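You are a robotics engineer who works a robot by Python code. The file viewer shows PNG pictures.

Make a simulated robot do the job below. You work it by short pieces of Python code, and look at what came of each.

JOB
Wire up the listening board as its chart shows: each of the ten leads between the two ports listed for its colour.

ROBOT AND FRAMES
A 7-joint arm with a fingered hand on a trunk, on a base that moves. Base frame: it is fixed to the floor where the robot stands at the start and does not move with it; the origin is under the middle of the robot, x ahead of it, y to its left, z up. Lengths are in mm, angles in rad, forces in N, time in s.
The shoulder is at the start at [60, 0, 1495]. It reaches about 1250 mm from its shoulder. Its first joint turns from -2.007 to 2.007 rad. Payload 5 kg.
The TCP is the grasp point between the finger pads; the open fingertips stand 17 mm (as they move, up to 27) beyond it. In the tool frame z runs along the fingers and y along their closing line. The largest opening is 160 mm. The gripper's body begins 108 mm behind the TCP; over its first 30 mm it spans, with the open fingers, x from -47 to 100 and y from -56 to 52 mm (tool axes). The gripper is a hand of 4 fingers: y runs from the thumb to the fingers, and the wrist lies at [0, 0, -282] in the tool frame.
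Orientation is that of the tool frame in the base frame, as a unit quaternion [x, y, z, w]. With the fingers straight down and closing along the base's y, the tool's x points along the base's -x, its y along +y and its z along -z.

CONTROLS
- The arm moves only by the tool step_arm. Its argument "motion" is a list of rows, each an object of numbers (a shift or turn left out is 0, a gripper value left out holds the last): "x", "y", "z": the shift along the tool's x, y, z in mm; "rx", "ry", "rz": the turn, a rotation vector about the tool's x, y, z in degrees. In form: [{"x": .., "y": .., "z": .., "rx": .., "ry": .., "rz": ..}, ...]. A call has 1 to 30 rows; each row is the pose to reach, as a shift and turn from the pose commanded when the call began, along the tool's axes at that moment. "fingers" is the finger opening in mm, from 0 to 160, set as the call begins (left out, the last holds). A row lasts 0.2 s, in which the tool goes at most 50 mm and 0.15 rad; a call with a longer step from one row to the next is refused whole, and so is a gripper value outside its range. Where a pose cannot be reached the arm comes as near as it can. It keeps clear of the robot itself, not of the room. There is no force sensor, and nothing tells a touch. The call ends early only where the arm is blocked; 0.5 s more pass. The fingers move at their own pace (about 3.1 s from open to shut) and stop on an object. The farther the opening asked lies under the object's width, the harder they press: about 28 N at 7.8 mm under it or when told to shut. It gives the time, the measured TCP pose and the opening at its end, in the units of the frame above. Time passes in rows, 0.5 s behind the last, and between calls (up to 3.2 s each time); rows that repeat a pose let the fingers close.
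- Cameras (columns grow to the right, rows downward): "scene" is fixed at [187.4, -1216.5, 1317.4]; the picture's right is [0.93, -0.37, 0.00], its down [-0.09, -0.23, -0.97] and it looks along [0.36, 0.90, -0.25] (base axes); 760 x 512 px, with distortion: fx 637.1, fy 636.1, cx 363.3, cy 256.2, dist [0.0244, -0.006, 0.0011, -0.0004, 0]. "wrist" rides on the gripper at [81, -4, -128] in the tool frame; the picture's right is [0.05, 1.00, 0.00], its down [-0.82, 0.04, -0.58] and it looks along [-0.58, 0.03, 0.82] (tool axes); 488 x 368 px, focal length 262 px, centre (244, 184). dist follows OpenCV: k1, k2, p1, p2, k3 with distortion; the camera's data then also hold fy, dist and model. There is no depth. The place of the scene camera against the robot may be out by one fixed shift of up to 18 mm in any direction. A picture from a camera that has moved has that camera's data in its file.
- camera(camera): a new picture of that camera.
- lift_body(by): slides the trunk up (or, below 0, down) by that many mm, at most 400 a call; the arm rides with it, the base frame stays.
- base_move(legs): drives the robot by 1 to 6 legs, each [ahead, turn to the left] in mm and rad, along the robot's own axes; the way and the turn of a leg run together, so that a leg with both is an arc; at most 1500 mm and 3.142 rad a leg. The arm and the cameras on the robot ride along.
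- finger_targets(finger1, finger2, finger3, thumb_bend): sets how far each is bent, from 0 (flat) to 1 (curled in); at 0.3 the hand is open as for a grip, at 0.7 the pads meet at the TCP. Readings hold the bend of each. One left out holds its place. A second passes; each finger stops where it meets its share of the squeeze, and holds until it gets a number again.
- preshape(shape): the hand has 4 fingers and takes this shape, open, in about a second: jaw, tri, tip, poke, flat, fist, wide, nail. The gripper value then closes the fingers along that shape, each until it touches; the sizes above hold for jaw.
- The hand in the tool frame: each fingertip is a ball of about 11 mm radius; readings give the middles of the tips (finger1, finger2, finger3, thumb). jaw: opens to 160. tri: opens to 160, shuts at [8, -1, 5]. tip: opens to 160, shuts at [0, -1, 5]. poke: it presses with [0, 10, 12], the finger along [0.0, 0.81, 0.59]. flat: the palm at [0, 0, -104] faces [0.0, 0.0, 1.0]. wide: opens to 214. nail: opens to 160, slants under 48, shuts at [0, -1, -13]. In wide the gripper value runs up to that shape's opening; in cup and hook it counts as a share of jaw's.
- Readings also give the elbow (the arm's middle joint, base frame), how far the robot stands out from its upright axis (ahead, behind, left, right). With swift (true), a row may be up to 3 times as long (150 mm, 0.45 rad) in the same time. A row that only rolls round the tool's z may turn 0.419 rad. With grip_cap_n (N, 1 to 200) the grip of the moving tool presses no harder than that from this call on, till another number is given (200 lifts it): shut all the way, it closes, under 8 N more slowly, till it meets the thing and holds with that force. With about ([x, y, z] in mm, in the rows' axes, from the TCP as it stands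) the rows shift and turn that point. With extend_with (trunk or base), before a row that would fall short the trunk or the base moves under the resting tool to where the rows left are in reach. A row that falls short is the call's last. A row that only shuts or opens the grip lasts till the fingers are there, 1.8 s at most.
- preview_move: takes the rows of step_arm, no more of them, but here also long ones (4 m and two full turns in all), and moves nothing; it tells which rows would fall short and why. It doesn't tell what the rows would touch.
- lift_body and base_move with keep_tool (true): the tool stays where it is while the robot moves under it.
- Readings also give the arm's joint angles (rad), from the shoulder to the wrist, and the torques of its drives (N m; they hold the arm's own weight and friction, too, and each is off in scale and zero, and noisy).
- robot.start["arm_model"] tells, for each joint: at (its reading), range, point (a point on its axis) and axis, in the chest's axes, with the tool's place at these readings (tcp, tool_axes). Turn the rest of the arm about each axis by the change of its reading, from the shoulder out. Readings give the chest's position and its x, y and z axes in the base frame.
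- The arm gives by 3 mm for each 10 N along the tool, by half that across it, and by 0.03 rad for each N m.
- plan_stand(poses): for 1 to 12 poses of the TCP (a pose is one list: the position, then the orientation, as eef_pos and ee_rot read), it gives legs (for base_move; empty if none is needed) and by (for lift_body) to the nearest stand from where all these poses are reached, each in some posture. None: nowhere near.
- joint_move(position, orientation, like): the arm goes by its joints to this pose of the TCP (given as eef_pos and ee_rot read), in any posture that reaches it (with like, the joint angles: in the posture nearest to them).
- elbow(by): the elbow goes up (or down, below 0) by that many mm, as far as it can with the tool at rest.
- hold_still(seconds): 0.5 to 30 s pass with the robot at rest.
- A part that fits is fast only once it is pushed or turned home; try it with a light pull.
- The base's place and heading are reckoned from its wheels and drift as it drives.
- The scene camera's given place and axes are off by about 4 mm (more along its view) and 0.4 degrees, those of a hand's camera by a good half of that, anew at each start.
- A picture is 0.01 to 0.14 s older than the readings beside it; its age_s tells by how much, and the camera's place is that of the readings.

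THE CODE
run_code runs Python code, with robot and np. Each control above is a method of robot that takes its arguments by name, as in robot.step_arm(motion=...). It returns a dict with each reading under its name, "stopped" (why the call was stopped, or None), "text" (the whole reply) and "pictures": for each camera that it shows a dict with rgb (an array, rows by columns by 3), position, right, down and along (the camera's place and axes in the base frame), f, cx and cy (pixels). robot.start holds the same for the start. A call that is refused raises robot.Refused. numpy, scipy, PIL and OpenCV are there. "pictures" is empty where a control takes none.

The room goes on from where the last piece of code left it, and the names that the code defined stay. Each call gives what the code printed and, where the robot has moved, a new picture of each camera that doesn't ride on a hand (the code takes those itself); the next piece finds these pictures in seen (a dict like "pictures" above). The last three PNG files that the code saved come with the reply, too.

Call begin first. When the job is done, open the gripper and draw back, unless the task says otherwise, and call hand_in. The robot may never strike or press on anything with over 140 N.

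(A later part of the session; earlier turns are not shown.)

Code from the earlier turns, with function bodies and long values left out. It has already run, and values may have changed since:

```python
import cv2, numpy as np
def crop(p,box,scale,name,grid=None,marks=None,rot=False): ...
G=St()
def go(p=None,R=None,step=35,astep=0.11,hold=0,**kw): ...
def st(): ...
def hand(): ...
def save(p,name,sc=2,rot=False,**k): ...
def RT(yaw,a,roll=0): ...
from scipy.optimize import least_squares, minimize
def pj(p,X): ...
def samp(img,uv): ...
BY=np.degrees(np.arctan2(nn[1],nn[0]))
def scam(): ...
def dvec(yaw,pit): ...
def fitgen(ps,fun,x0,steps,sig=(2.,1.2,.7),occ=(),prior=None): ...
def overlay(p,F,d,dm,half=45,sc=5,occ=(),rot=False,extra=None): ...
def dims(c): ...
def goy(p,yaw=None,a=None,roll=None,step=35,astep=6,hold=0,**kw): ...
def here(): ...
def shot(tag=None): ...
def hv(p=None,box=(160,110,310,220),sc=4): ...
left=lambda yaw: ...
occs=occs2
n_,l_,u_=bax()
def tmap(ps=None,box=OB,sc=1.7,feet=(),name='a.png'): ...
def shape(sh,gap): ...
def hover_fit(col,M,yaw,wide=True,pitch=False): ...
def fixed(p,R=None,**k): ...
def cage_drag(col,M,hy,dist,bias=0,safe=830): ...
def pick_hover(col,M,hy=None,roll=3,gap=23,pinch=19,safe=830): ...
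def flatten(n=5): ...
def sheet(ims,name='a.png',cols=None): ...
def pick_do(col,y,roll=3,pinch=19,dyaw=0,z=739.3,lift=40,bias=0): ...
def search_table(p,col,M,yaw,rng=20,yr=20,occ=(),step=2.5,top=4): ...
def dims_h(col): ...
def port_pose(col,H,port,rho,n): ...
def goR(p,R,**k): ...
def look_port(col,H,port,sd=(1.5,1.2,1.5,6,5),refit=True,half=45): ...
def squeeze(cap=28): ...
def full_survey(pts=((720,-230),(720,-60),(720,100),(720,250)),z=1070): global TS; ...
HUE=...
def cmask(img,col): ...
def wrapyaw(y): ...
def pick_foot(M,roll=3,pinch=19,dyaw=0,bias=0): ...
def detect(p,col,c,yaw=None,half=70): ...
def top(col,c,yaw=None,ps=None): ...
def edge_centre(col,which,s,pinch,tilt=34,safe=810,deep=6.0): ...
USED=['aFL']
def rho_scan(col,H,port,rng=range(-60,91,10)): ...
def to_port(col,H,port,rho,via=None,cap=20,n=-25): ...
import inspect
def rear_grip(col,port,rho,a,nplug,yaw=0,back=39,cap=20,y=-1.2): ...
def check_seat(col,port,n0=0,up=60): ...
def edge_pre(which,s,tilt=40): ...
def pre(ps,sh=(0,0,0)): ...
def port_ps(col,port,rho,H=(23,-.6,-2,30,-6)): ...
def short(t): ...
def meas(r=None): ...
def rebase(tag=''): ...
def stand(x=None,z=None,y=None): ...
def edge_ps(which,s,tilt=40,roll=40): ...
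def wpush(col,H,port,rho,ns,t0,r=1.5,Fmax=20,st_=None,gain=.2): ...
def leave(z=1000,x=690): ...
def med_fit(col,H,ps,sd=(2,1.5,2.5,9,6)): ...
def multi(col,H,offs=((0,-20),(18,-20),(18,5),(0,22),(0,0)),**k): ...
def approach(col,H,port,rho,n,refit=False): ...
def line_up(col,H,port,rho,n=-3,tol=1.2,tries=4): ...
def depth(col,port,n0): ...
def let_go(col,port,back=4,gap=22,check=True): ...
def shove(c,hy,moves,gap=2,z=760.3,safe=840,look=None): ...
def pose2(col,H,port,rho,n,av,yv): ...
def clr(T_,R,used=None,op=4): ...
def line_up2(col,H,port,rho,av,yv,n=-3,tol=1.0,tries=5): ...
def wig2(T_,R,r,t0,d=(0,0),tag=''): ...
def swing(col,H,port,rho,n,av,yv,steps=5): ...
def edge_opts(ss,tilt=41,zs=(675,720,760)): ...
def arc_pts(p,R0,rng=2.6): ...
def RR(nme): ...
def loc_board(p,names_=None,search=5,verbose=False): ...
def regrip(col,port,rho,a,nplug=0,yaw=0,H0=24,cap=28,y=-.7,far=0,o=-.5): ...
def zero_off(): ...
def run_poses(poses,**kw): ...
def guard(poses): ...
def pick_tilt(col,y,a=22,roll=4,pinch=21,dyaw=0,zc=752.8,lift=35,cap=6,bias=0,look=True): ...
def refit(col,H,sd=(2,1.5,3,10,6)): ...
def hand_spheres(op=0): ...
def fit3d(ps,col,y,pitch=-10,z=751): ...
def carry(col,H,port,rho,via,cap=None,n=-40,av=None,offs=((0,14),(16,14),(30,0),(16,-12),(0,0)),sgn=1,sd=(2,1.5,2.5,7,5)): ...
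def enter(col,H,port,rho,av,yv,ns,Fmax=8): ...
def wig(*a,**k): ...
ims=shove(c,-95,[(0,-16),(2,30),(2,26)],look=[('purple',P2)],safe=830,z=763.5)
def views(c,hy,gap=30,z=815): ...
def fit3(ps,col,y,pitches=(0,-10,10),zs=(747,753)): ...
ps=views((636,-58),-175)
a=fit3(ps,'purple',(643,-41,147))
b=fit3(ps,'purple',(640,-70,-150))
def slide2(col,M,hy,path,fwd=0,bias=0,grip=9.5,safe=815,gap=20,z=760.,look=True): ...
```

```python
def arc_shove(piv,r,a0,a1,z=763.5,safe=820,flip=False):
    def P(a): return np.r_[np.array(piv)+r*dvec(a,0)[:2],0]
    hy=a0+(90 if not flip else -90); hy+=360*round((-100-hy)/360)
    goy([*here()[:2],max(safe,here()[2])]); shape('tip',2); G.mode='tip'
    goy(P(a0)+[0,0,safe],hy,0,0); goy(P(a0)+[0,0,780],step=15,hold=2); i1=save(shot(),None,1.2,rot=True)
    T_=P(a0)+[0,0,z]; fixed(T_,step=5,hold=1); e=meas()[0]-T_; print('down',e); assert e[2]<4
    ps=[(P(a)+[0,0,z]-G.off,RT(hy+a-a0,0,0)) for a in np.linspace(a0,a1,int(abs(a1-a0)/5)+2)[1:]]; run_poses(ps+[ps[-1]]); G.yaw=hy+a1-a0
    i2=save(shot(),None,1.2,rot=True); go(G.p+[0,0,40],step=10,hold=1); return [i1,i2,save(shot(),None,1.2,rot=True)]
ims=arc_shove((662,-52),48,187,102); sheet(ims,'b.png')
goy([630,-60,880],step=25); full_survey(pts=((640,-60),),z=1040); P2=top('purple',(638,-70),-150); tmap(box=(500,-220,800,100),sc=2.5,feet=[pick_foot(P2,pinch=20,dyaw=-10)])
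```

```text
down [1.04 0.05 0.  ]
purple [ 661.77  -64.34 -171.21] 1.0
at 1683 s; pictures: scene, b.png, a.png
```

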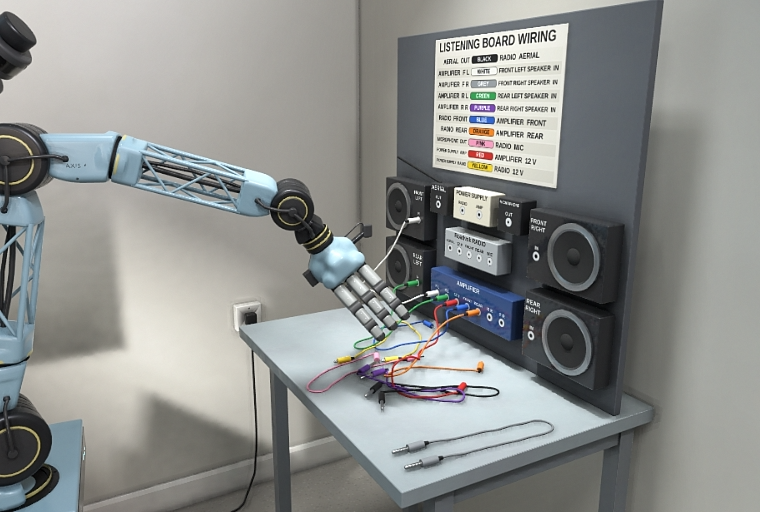

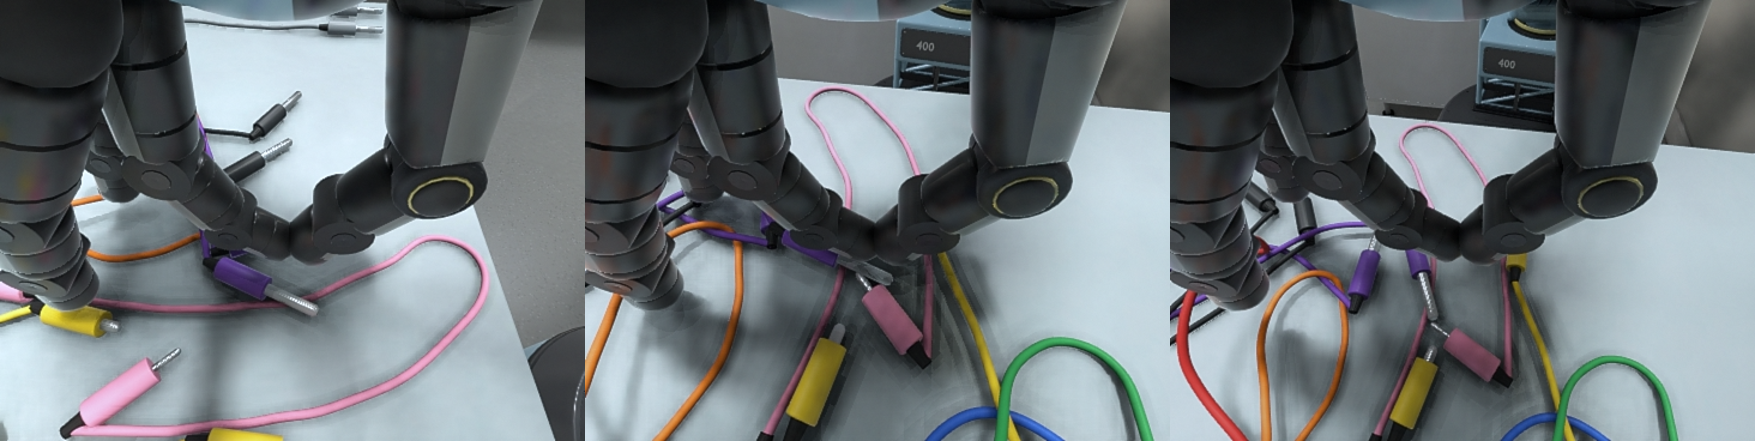

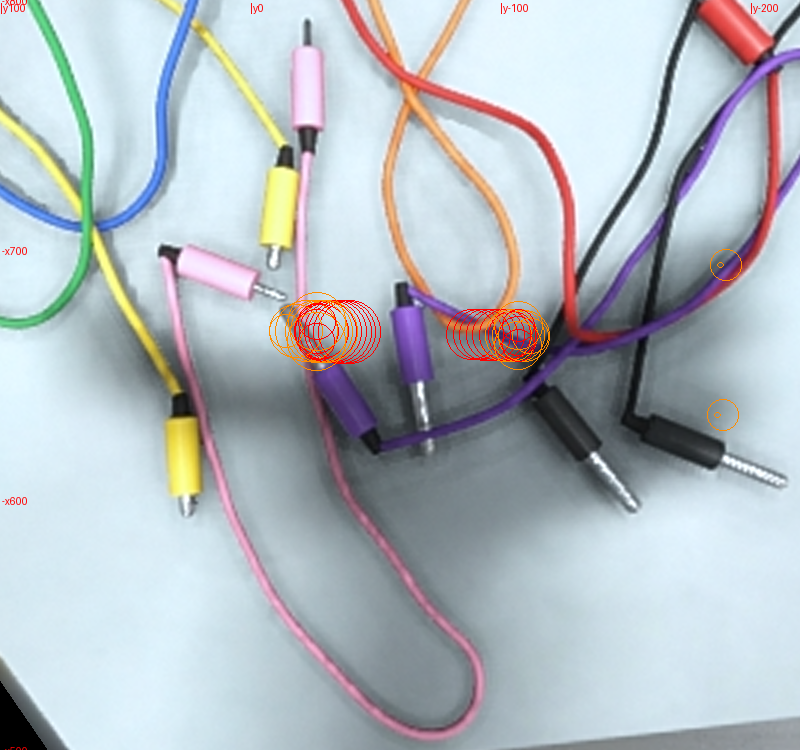

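```python
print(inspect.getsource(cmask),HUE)
def colmap(p,col):
    k=('cm',col)
    if k not in p:
        a=p['rgb'].astype(float); hsv=cv2.cvtColor(p['rgb'],cv2.COLOR_RGB2HSV).astype(float)
        if col in HUE: m=cmask(p['rgb'],col).astype(float)
        elif col=='black': m=np.clip((95-a.max(2))/45,0,1)*(hsv[...,1]*hsv[...,2]/255<25)
        else: m=np.clip((cv2.medianBlur(a.mean(2).astype(np.uint8),15)-a.mean(2))/30,0,1)
        p[k]=cv2.GaussianBlur(m,(0,0),1.3)
    return p[k]
def cable_at(ps,col,c,yaw,z0=750,zr=14,L=8,lr=10):
    best=[]; t=np.linspace(-L,L,7)
    def sc(x):
        d=dvec(yaw+x[2],x[3]); P=np.r_[c[:2],x[1]]+left(yaw)*x[0]+t[:,None]*d
        return np.sum([np.sqrt(samp(colmap(p,col),pj(p,P)).mean()+.01) for p in ps])/len(ps)
    for l0 in np.arange(-lr,lr+.1,1.5):
        for z in np.arange(max(742,z0-zr),z0+zr,2): best.append((sc([l0,z,0,0]),l0,z))
    _,l0,z=max(best); r=minimize(lambda x:-sc(x*[1,1,5,5])+1e-3*(x[3]**2),[l0,z,0,0],method='Nelder-Mead',options=dict(initial_simplex=np.array([l0,z,0,0])+np.vstack([np.zeros(4),np.eye(4)]))); x=r.x*[1,1,5,5]
    Q=np.r_[c[:2],x[1]]+left(yaw)*x[0]; print('cable',Q.round(1),'yaw',round(yaw+x[2],1),'pitch',round(x[3],1),'score',round(-r.fun,2)); return Q,yaw+x[2],x[3]
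goy([630,-85,880],-80,0,0); ps=views((632,-88),-75,z=825)
Q,yw,pt=cable_at(ps,'purple',(632,-88),-70)
sheet([save(q,None,1.25,rot=True,marks=pj(q,Q+np.array([-8,0,8])[:,None]*dvec(yw,pt))) for q in ps])
```

```text
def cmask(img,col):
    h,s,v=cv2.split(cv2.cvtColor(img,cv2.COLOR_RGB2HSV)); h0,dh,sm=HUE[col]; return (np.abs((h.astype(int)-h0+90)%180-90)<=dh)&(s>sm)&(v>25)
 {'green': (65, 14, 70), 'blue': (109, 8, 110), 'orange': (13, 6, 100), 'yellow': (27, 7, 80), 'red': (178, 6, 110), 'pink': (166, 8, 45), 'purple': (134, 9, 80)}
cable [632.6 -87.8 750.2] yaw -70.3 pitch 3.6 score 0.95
at 1698 s; pictures: scene, a.png
```

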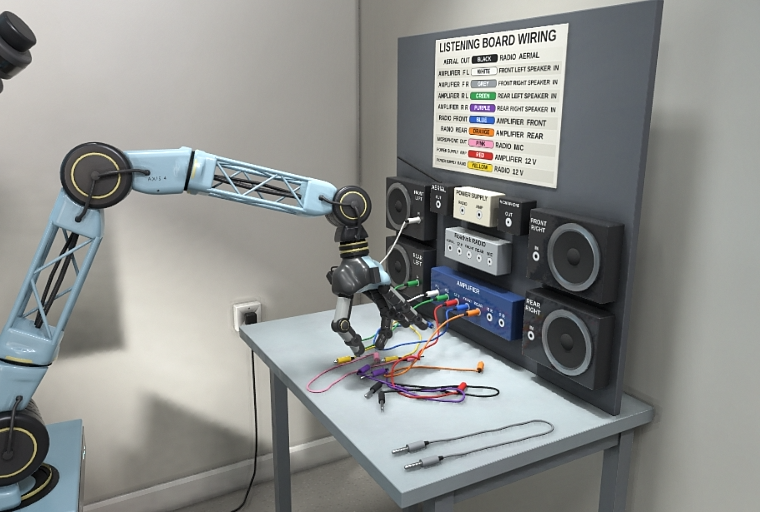

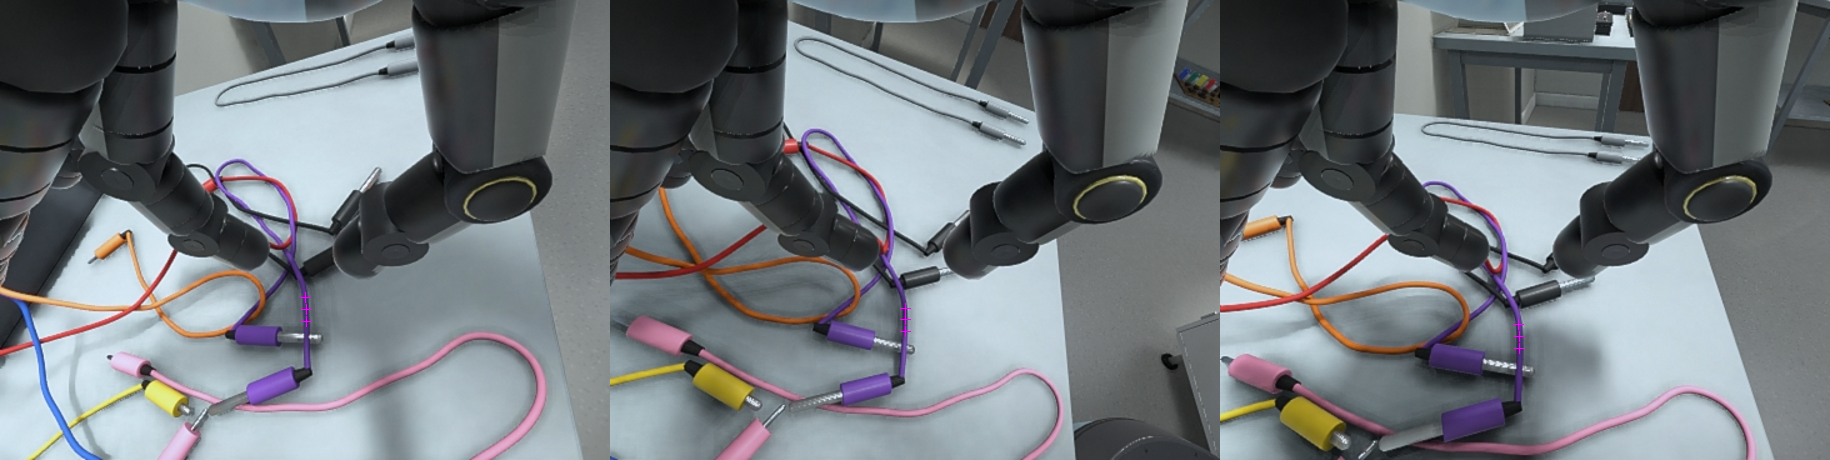

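```python
def pinch_cable(Q,hy,gap=14,cap=10,a=0,roll=0,safe=None,zmin=752):
    shape('tip',gap); G.mode='tip'; R=RT(hy,a,roll); Q=np.array(Q,float); Q[2]=max(Q[2],zmin); T_=Q-R.apply([0,-1.2,5.5]); zt=R.apply([0,0,1])
    if safe: goy(T_-zt*safe,hy,a,roll,step=20)
    goy(T_-zt*25,hy,a,roll,step=15,hold=2); goy(T_-zt*12,step=8,hold=1); fixed(T_,step=5,hold=1); print('down',meas()[0]-T_); i1=hv(box=(170,90,310,220),sc=3.2)
    go(fingers=0,grip_cap_n=cap,hold=3); hand(); go(G.p-zt*12,step=5); flatten(); return [i1,hv(box=(170,90,310,220),sc=3.2)]
ims=pinch_cable(Q,-70); goy(here()+[-10,-5,55],step=8,hold=2)
sheet(ims+[save(shot(),None,1.2,rot=True),crop(scam(),(320,320,470,430),3.5,None)])
```

```text
down [ 0.58 -0.43  0.1 ]
tip gap 0.0 bend [0.16, 0.7, 0.15, 0.7] tips [[29.9, 108.4, -1.9], [0.0, 9.6, 6.7], [-29.3, 108.3, -2.2], [-0.4, -15.6, 4.4]]
at 1714 s; pictures: scene, a.png
```

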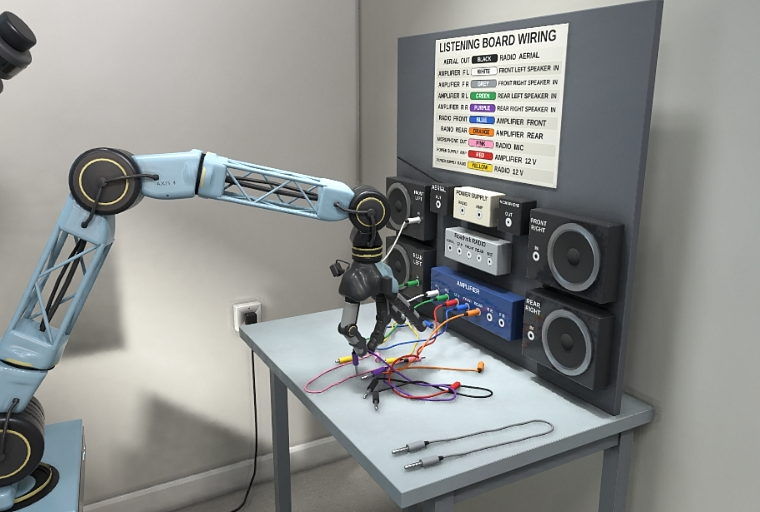

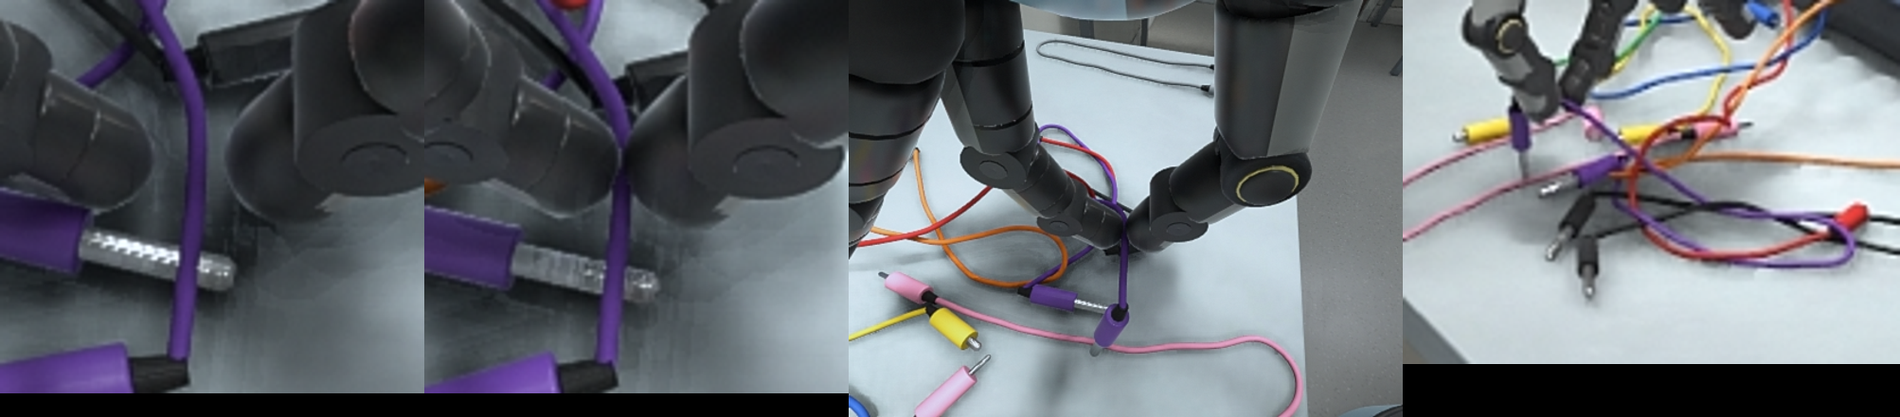

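```python
goy(here()+[0,0,14],step=7); goy([575,-160,840],-25,0,0,step=7,astep=4); goy([552,-195,836],10,step=7,astep=4,hold=4); i1=crop(scam(),(320,320,470,430),3.5,None)
c0=here().copy(); pts=[]
for t in np.linspace(0,1,8)[1:]:
    th=t*np.pi/2*.9; pts.append(c0+dvec(10,0)*66*np.sin(th)+[0,0,-12*min(1,t*4)-62*(1-np.cos(th))])
goy(c0+[0,0,-12],step=4,hold=1); run_poses([(q-G.off,G.R) for q in pts[1:]]+[(pts[-1]-G.off,G.R)]); st(); i2=save(shot(),None,1.2,rot=True)
go(fingers=16,grip_cap_n=200,hold=3); go(G.p+[0,0,50],step=12,hold=1)
sheet([i1,i2,save(shot(),None,1.2,rot=True)],'b.png')
goy([600,-150,890],step=25); full_survey(pts=((620,-150),),z=1040); tmap(box=(470,-320,790,20),sc=2.5)
```

```text
t 1723.6 pos [ 615.8 -184.4  770.9] err [-0.92 -0.99 -1.91] rerr(deg) [ 0.35 -0.08 -0.13] gap 129.0 q [0.208, 0.405, -0.087, 1.503, 0.042, 1.236, -2.047]
at 1738 s; pictures: scene, b.png, a.png
```

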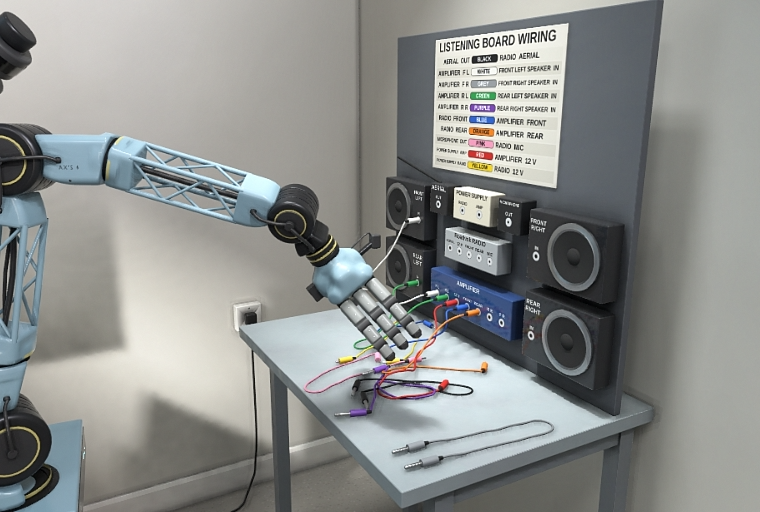

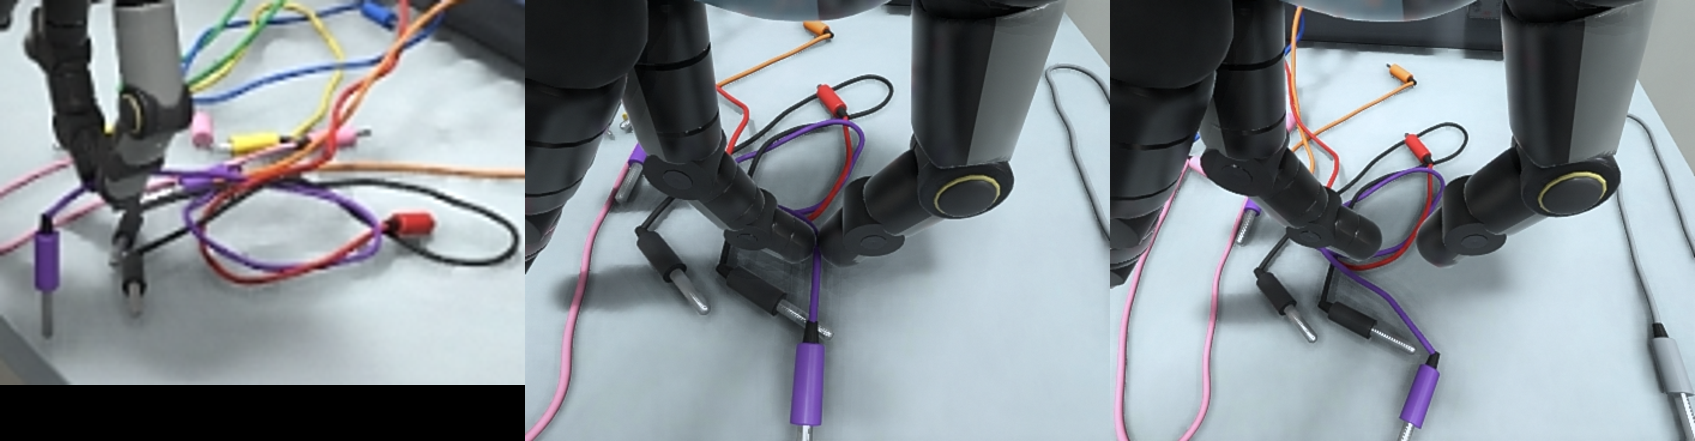

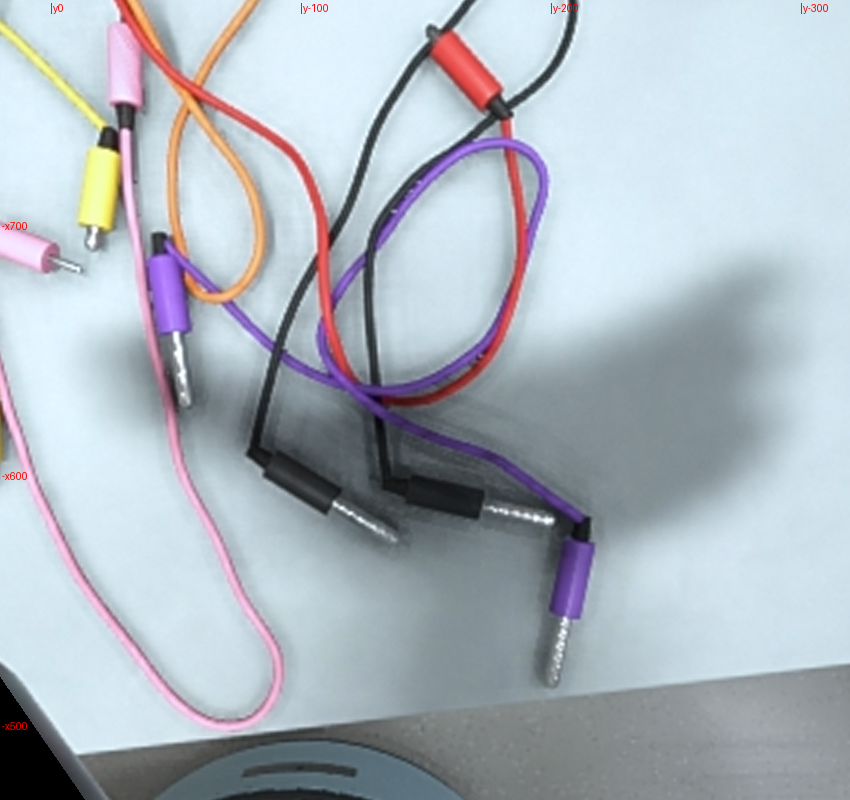

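```python
G.mode='nail'; zero_off(); Pa=top('purple',(560,-209),171); Pa[2]=wrapyaw(Pa[2]); print(Pa)
goy([570,-205,870],-189,0,3); stand(z=675)
y,s,im,p=pick_hover('purple',Pa,hy=-189,pinch=20); assert s>.7
h,s,im2=pick_do('purple',y,pinch=20); assert s>.8
goy([550,-215,790],-100,0,8,step=10,astep=5); edge_opts((-140,-170,-200),zs=(675,))
sheet([im,im2,save(shot(),None,1.3,rot=True)])
```

```text
purple [ 559.93 -208.33 -190.51] 1.02
[ 559.93 -208.33 -190.51]
trunk kept to [-0.2  0.7  0. ] [ 0.24 -0.03 -0.3 ] [-102.6, -1.0, 0.001] 676.3 None
hover purple [ 560.8  -208.9  -191.63] 0.92 moved [ 0.87 -0.56]
down [-0.32  0.68  0.9 ] [ -0.27 -27.11  -3.9  -18.74  -0.31  -0.12   0.15]
nail gap 5.1 bend [0.24, 0.74, 0.26, 0.59] tips [[30.1, 98.4, 4.3], [0.0, 12.2, -12.4], [-29.5, 96.5, 4.7], [-0.4, -16.5, -14.1]]
inhand [-10.71  -1.23   4.29  -5.28  -0.38] 1.19
675 [(-140, 'ok'), (-170, 'ok'), (-200, 'ok')]
at 1762 s; pictures: scene, a.png
```

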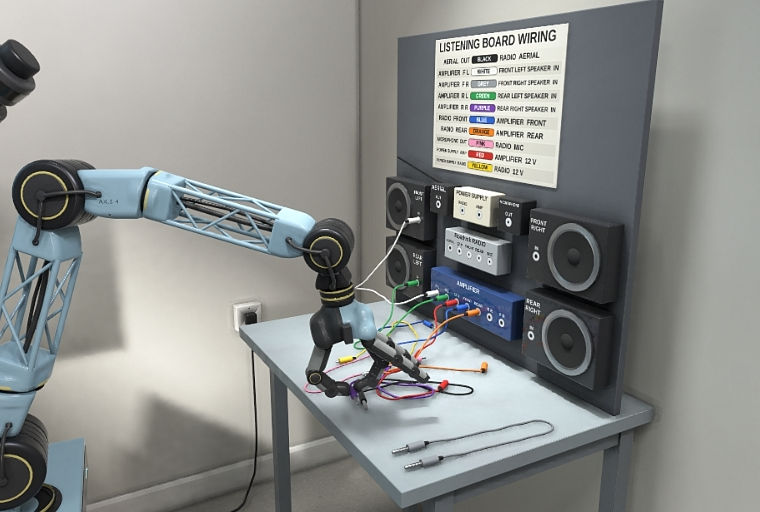

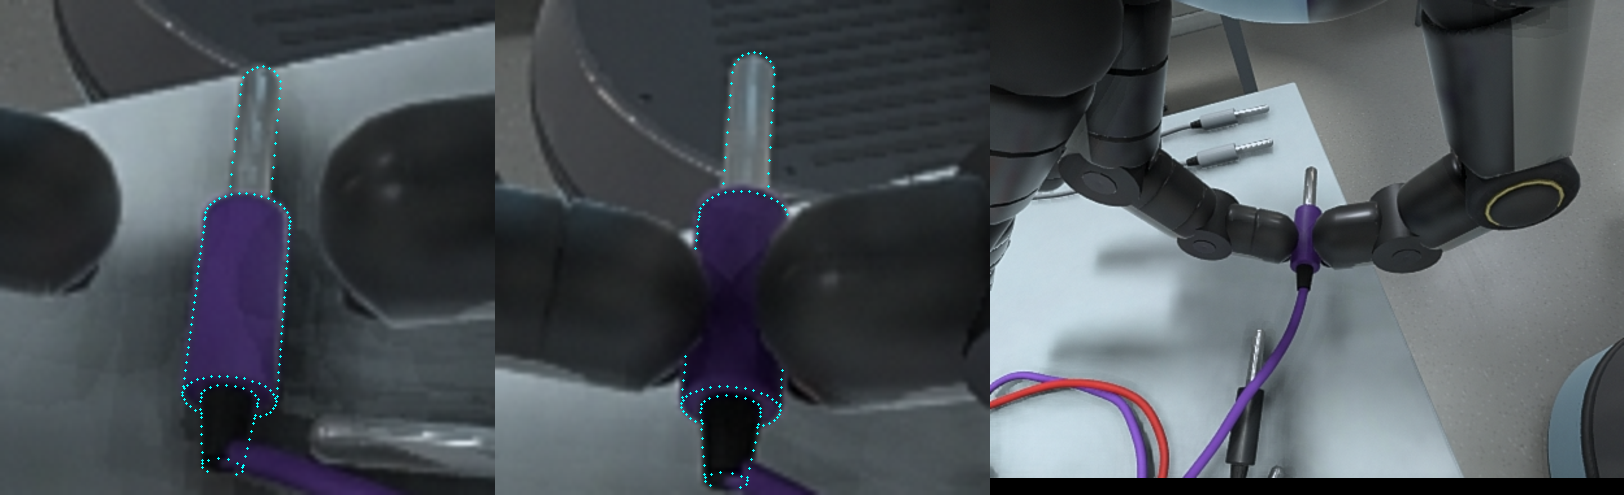

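```python
H,ims=edge_centre('purple','F',-190,22,tilt=39,safe=790,deep=6.5)
rho_scan('purple',H,'aRR',range(20,51,5))
sheet(ims)
```

```text
t 1764.8 pos [ 505.2 -239.6  751.8] err [ 0.74  1.34 -1.96] rerr(deg) [ 0.07 -0.18 -0.22] gap 130.0 q [0.11, -0.01, -0.497, 2.138, 0.815, 0.614, -1.307]
edge scan [-4.  -3.8 -3.6  1.8  1.8  1.8  1.8  1.   0.8]
press -3.474415492468898
eased -1.313986347452913 12.0
gap 8.3
inhand [20.56 -0.4   1.   24.41 -8.79] 1.18 | alt [(np.float64(0.91), [21.3, 0.5, 2.5, 32.1, -4.8])]
[(20, (0.2, 0, -0.3, 1)), (25, (0.2, 0, 2.7, 1)), (30, (0.2, 0, 5.5, 1)), (35, (0.2, 0, 8.2, 1)), (40, (0.2, 0, 10.6, 1)), (45, (0.2, 0, 12.8, 1)), (50, (0.2, 0, 14.8, 1))]
at 1779 s; pictures: scene, a.png
```

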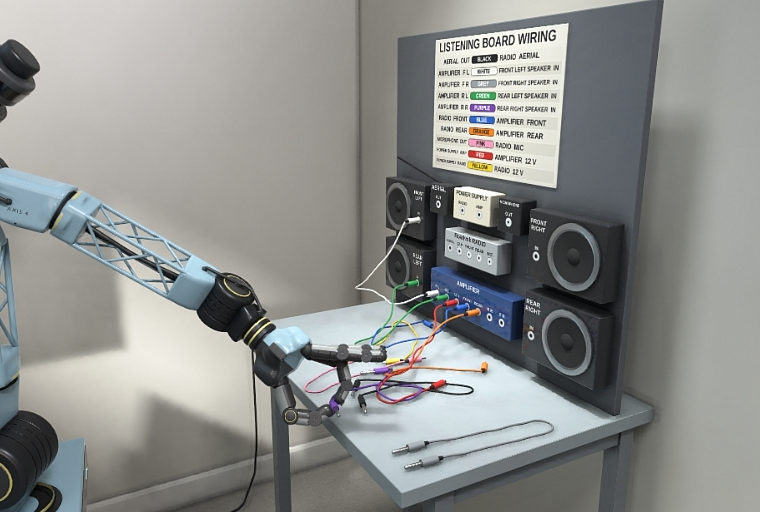

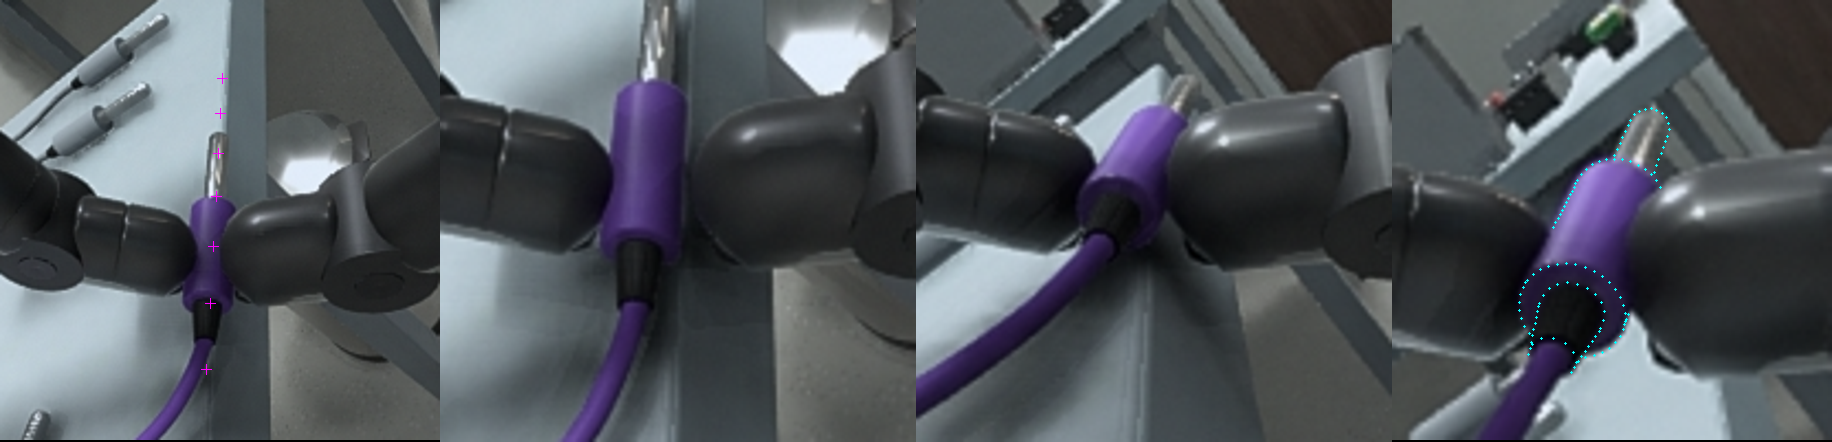

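```python
goy(here()+[40,0,30],a=20,roll=15,step=12,astep=4); squeeze(20)
H,ims=carry('purple',H,'aRR',32,[([630,-200,850],-45,22,20),([730,-140,865],BY,24,30)])
H,tb,im=line_up2('purple',H,'aRR',32,H[3],H[4],tol=1.)
t0,n,im2=enter('purple',H,'aRR',32,H[3],H[4],(0,4,8,12,16,19)); sheet(ims+[im,im2],cols=2)
```

```text
gap 7.0
fingers gap 130.7 bend [0.0, 0.74, 0.0, 0.59] tips [[29.3, 126.6, -16.1], [0.2, 13.1, -12.7], [-29.0, 127.1, -16.2], [-0.2, -16.1, -14.8]]
t 1792.9 pos [835.2 -86.4 832.6] err [ 1.46 -0.81 -1.05] rerr(deg) [ 0.39 -0.15 -0.25] gap 130.7 q [0.398, 0.714, 0.192, 0.927, 0.609, 1.325, -2.072]
inhand [20.28 -0.59  1.01 24.57 -5.62] 0.81 | alt []
loc {'a12': 36, 'aFL': 15, 'aFR': 48, 'aR': 12, 'aRL': 21, 'aRR': 44, 'sRR': 20} [ 1.32 -0.9   0.34] [-0.05  0.   -0.07] mad 0.09
inhand [20.82 -0.51  0.33 21.84 -5.31] 0.79 | alt []
tip n,l,u [-8.42 -3.41  3.11] dir deg [-1.23  2.43] hand off [ 1.32 -2.12  0.83]
loc {'a12': 32, 'aFL': 18, 'aFR': 48, 'aR': 14, 'aRL': 21, 'aRR': 43, 'sRR': 13} [ 0.62  1.4  -0.08] [-0.13 -0.   -0.04] mad 0.08
tip n,l,u [-2.93  0.74  0.1 ] dir deg [-1.2   2.43] hand off [ 1.3  -1.36  0.97]
0 lag [-0.3  0.6 -2. ] F [ 0.  1. -1.]
4 lag [ 0.1 -0.5 -1.4] F [-1.  0. -1.]
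8 lag [ 1.1 -0.5 -0.5] F [-1.  1. -1.]
12 lag [0.6 0.2 0.1] F [2. 1. 0.]
16 lag [-0.6 -0.5  0.6] F [0. 0. 1.]
19 lag [-0.6 -0.8  0.2] F [ 8. -0.  1.]
at 1815 s; pictures: scene, a.png
```

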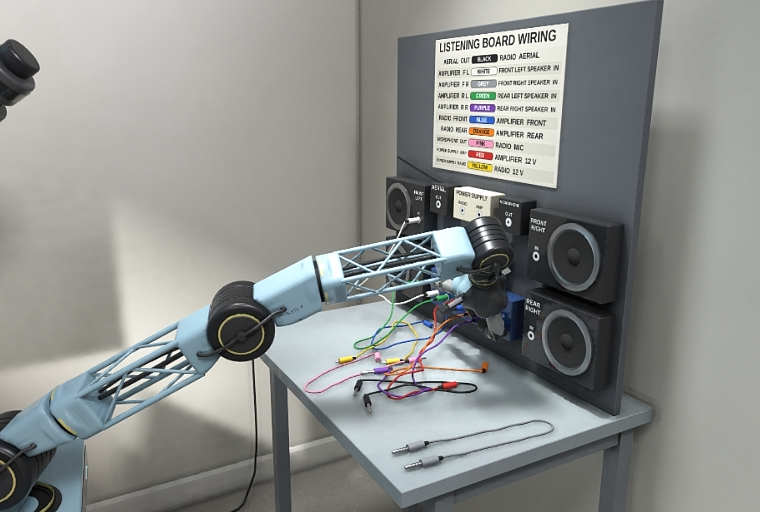

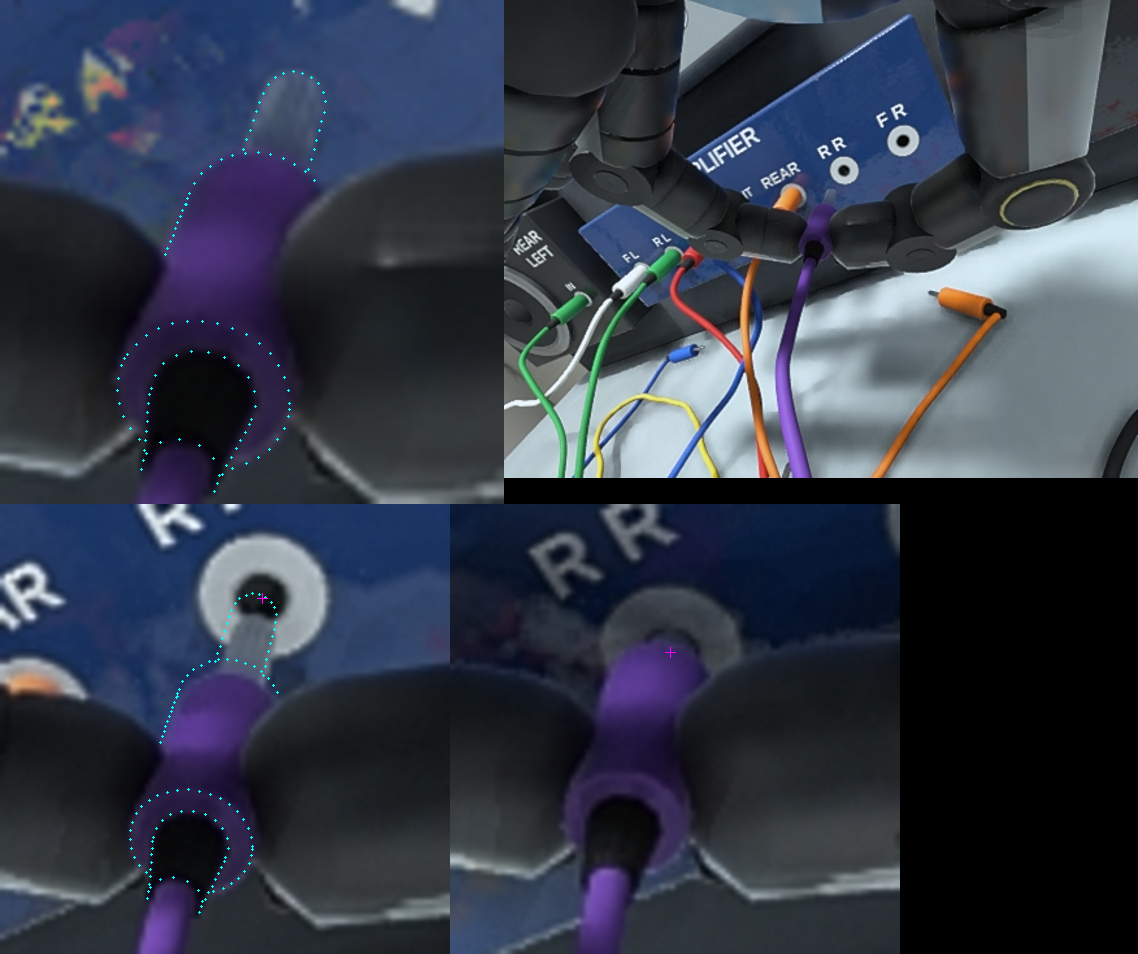

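```python
def line_up2(col,H,port,rho,av,yv,n=-3,tol=1.0,tries=5,refit=False):
    for k in range(tries):
        T_,R=pose2(col,H,port,rho,n if k else n-6,av,yv); goR(T_,R,step=6,astep=.06,hold=2)
        H,tb,im,p=look_port(col,H,port,refit=(k==0 and refit),sd=(.7,.5,.7,2,2))
        if k and np.abs(tb[1:]).max()<tol: break
    return H,tb,im
def finish(col,port,rho,a=32,yaw=-4,n0=-10,H0=24,Fmax=16,gap=20):
    go(G.p-n_*1.5,hold=1); go(fingers=gap,grip_cap_n=200,hold=3)
    hb=np.array([H0+3,-.7,-.5,a,yaw]); T_,R=port_pose(col,hb,port,rho,dims_h(col)['Lp']+n0); goR(T_,R,step=5,astep=.05,hold=3)
    x,im=depth(col,port,n0); n0=float(np.clip(x[0],n0-4,0))
    hb,n,t0=regrip(col,port,rho,a,n0,yaw=yaw,H0=H0); Lp=dims_h(col)['Lp']
    ns=list(np.arange(n+3,Lp+2,3.))+list(Lp+np.array([3,5,7,9,11])); d=np.zeros(2)
    for k in ns:
        d,k,F=wpush(col,hb,port,rho,[k],t0,r=1.5,gain=.1,st_=d)
        if F[0]>(Fmax if k>Lp+2 else 22): break
    return [im,hv(box=(190,110,300,220),sc=3.6)]
ims=finish('purple','aRR',30)
x,ims2=let_go('purple','aRR',back=5); sheet(ims+ims2)
```

```text
depth [-10.44  -0.04  -0.07  -0.18   1.18] 1.0
clear (7.9, 0, 3.5, 1)
loc {'a12': 28, 'aF': 19, 'aFL': 20, 'aFR': 48, 'aRL': 20, 'aRR': 32, 'sRR': 13} [-0.7   0.53  0.24] [ 0.05 -0.    0.07] mad 0.06
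gap 6.6 [-0.9 -0.1  0.6]
22.0 lag [-1.6  0.3 -0.7] F [ 9. -1.  3.]
25.0 lag [-2.7  0.2 -1.7] F [ 9. -2.  4.]
28.0 lag [-2.7  1.4  0.2] F [ 8. -3.  5.]
31.0 lag [-1.8  0.9 -1.7] F [ 9. -1.  4.]
32.4 lag [-0.9 -0.8 -0.5] F [ 7. -1.  3.]
34.4 lag [-2.1  0.  -2.1] F [11. -1.  2.]
36.4 lag [-3.6  0.1 -2.4] F [16. -2.  3.]
loc {'a12': 36, 'aF': 30, 'aFL': 24, 'aR': 34, 'aRL': 27, 'aRR': 35, 'rMic': 25} [1.04 0.14 0.61] [-0.1   0.01  0.01] mad 0.08
loc {'a12': 35, 'aF': 33, 'aFR': 26, 'aR': 35, 'aRL': 35, 'aRR': 35, 'r12': 29, 'rAer': 7, 'rMic': 47} [0.37 0.02 0.89] [ 0.01 -0.02  0.06] mad 0.07
seat [ 0.04  0.13  0.08 -0.53 -0.07] 1.04
at 1841 s; pictures: scene, a.png
```

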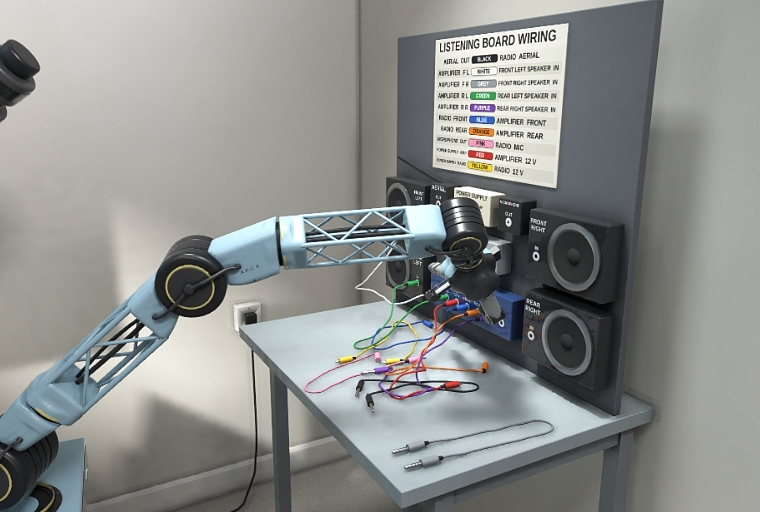

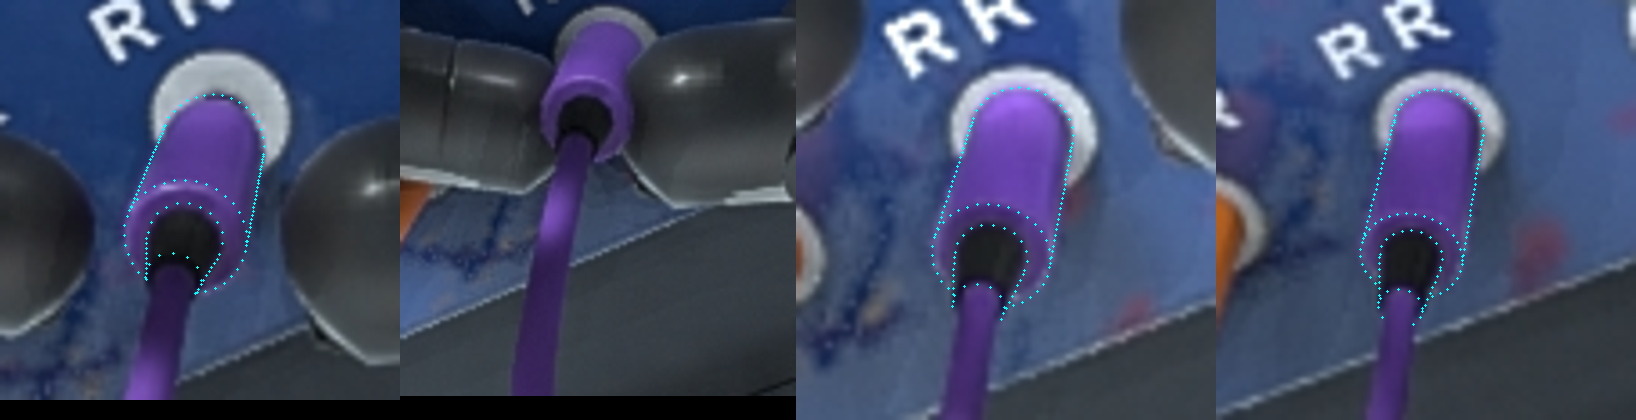

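```python
USED.append('aRR'); leave(); zero_off(); stand(z=720)
full_survey(pts=((680,-100),(660,-300))); Ga=top('grey',(610,-350),-177); Gb=top('grey',(609,-398),-177); tmap(name='b.png')
G.mode='tip'; y,ims=cage_drag('grey',Ga,-177,-32); Ga=y
sheet(ims+[save(shot(),None,1.3,rot=True)])
```

```text
trunk kept to [-0.2  0.  -0.9] [ 0.1  -0.18 -0.09] [-102.6, -1.0, 0.001] 717.0 None
grey [ 609.24 -353.29 -169.89] 0.79
grey [ 609.39 -400.97 -173.96] 0.91
hover grey [ 608.33 -349.77 -175.86] 0.88 moved [-0.91  3.53]
hover grey [ 607.52 -324.83 -194.24] 0.94 moved [ 0.86 -7.02]
at 1874 s; pictures: scene, b.png, a.png
```

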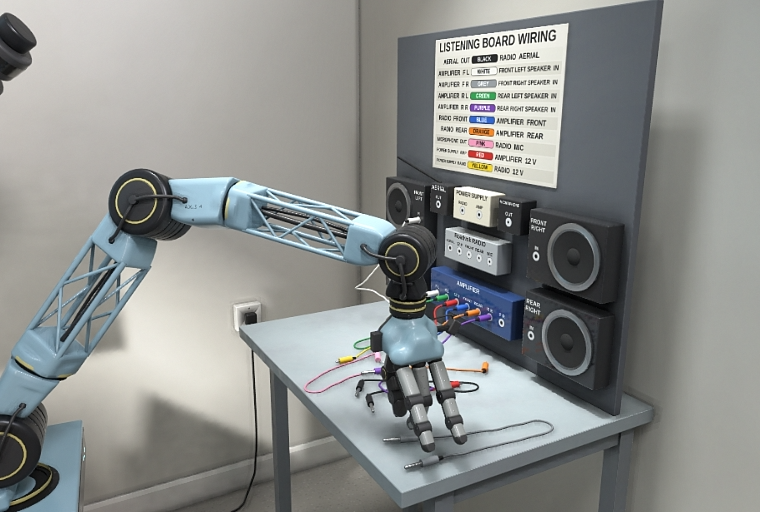

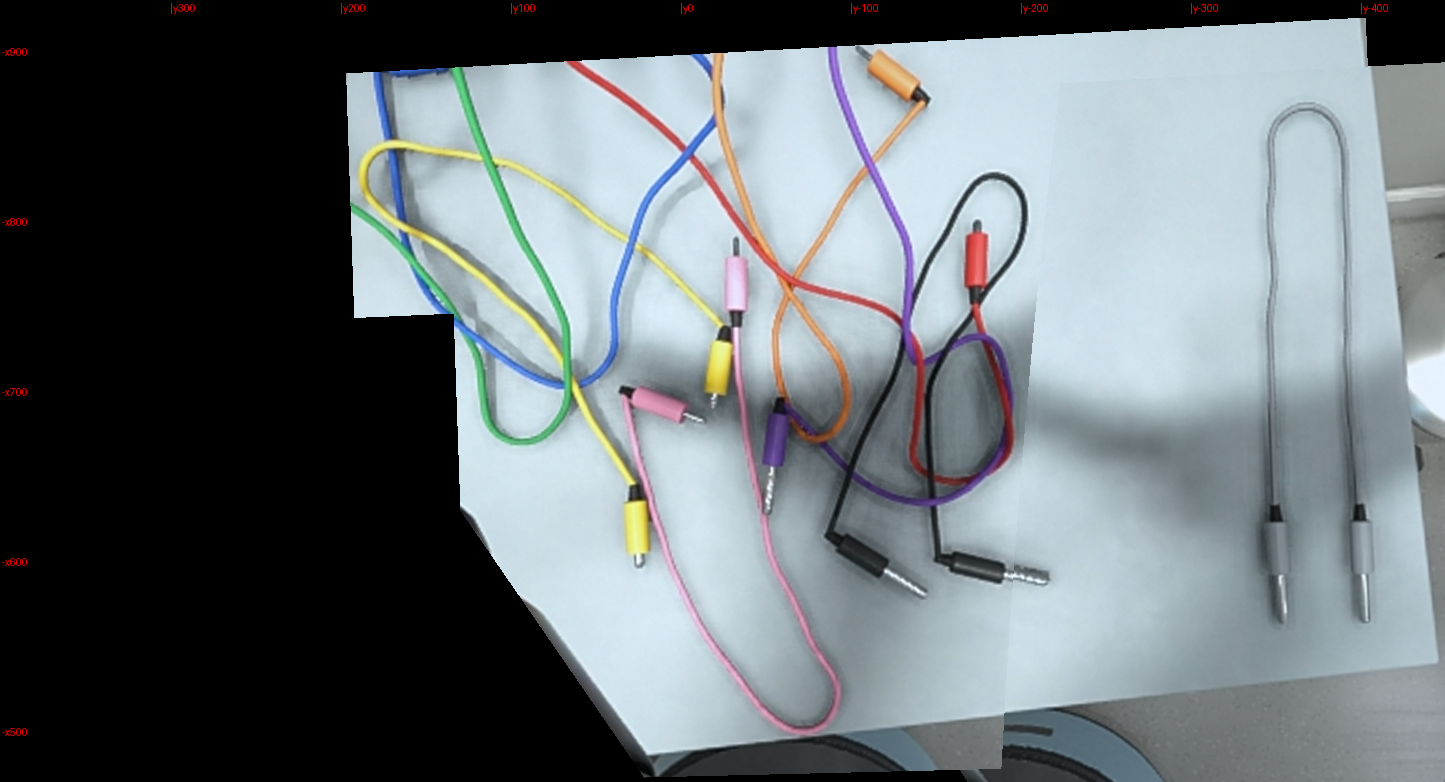

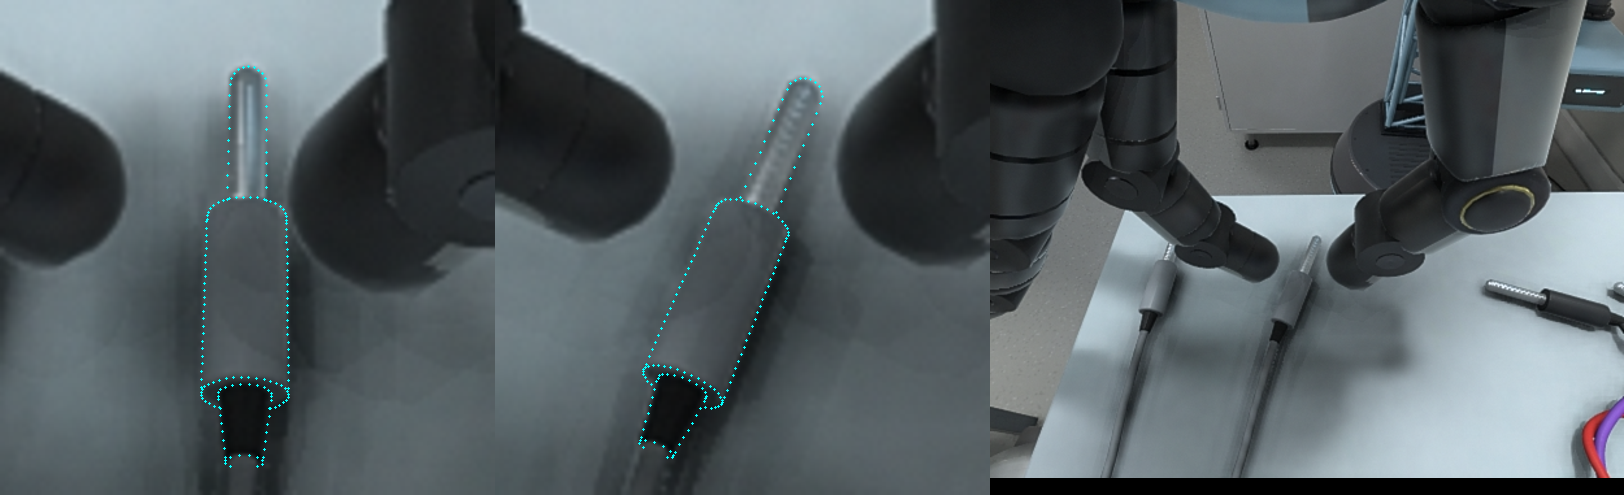

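```python
G.mode='nail'; Gb=np.array([608.5,-397.5,-177.])
y,s,im,p=pick_hover('grey',Gb,pinch=20); assert s>.7
h,s,im2=pick_do('grey',y,pinch=20); assert s>.7
goy([545,-300,795],-140,0,5,step=10,astep=5); goy([550,-335,795],-85,0,8,step=10,astep=5); edge_opts((-260,-290,-320),zs=(675,717))
sheet([im,im2,save(shot(),None,1.3,rot=True)])
```

```text
hover grey [ 608.38 -399.19 -177.18] 0.88 moved [-0.12 -1.69]
down [1.73 0.76 0.5 ] [ -0.76 -38.76  -6.47 -18.11  -0.39  -0.34   0.24]
nail gap 4.7 bend [0.24, 0.74, 0.22, 0.86] tips [[30.5, 98.5, 4.0], [-0.1, 12.1, -11.7], [-30.3, 100.9, 3.2], [0.3, -15.6, -14.7]]
inhand [-8.83 -1.33 -0.92 -2.82 -0.25] 1.23
675 [(-260, 'ok'), (-290, '18B'), (-320, 'ok')]
717 [(-260, 'ok'), (-290, 'ok'), (-320, '19B')]
at 1896 s; pictures: scene, a.png
```

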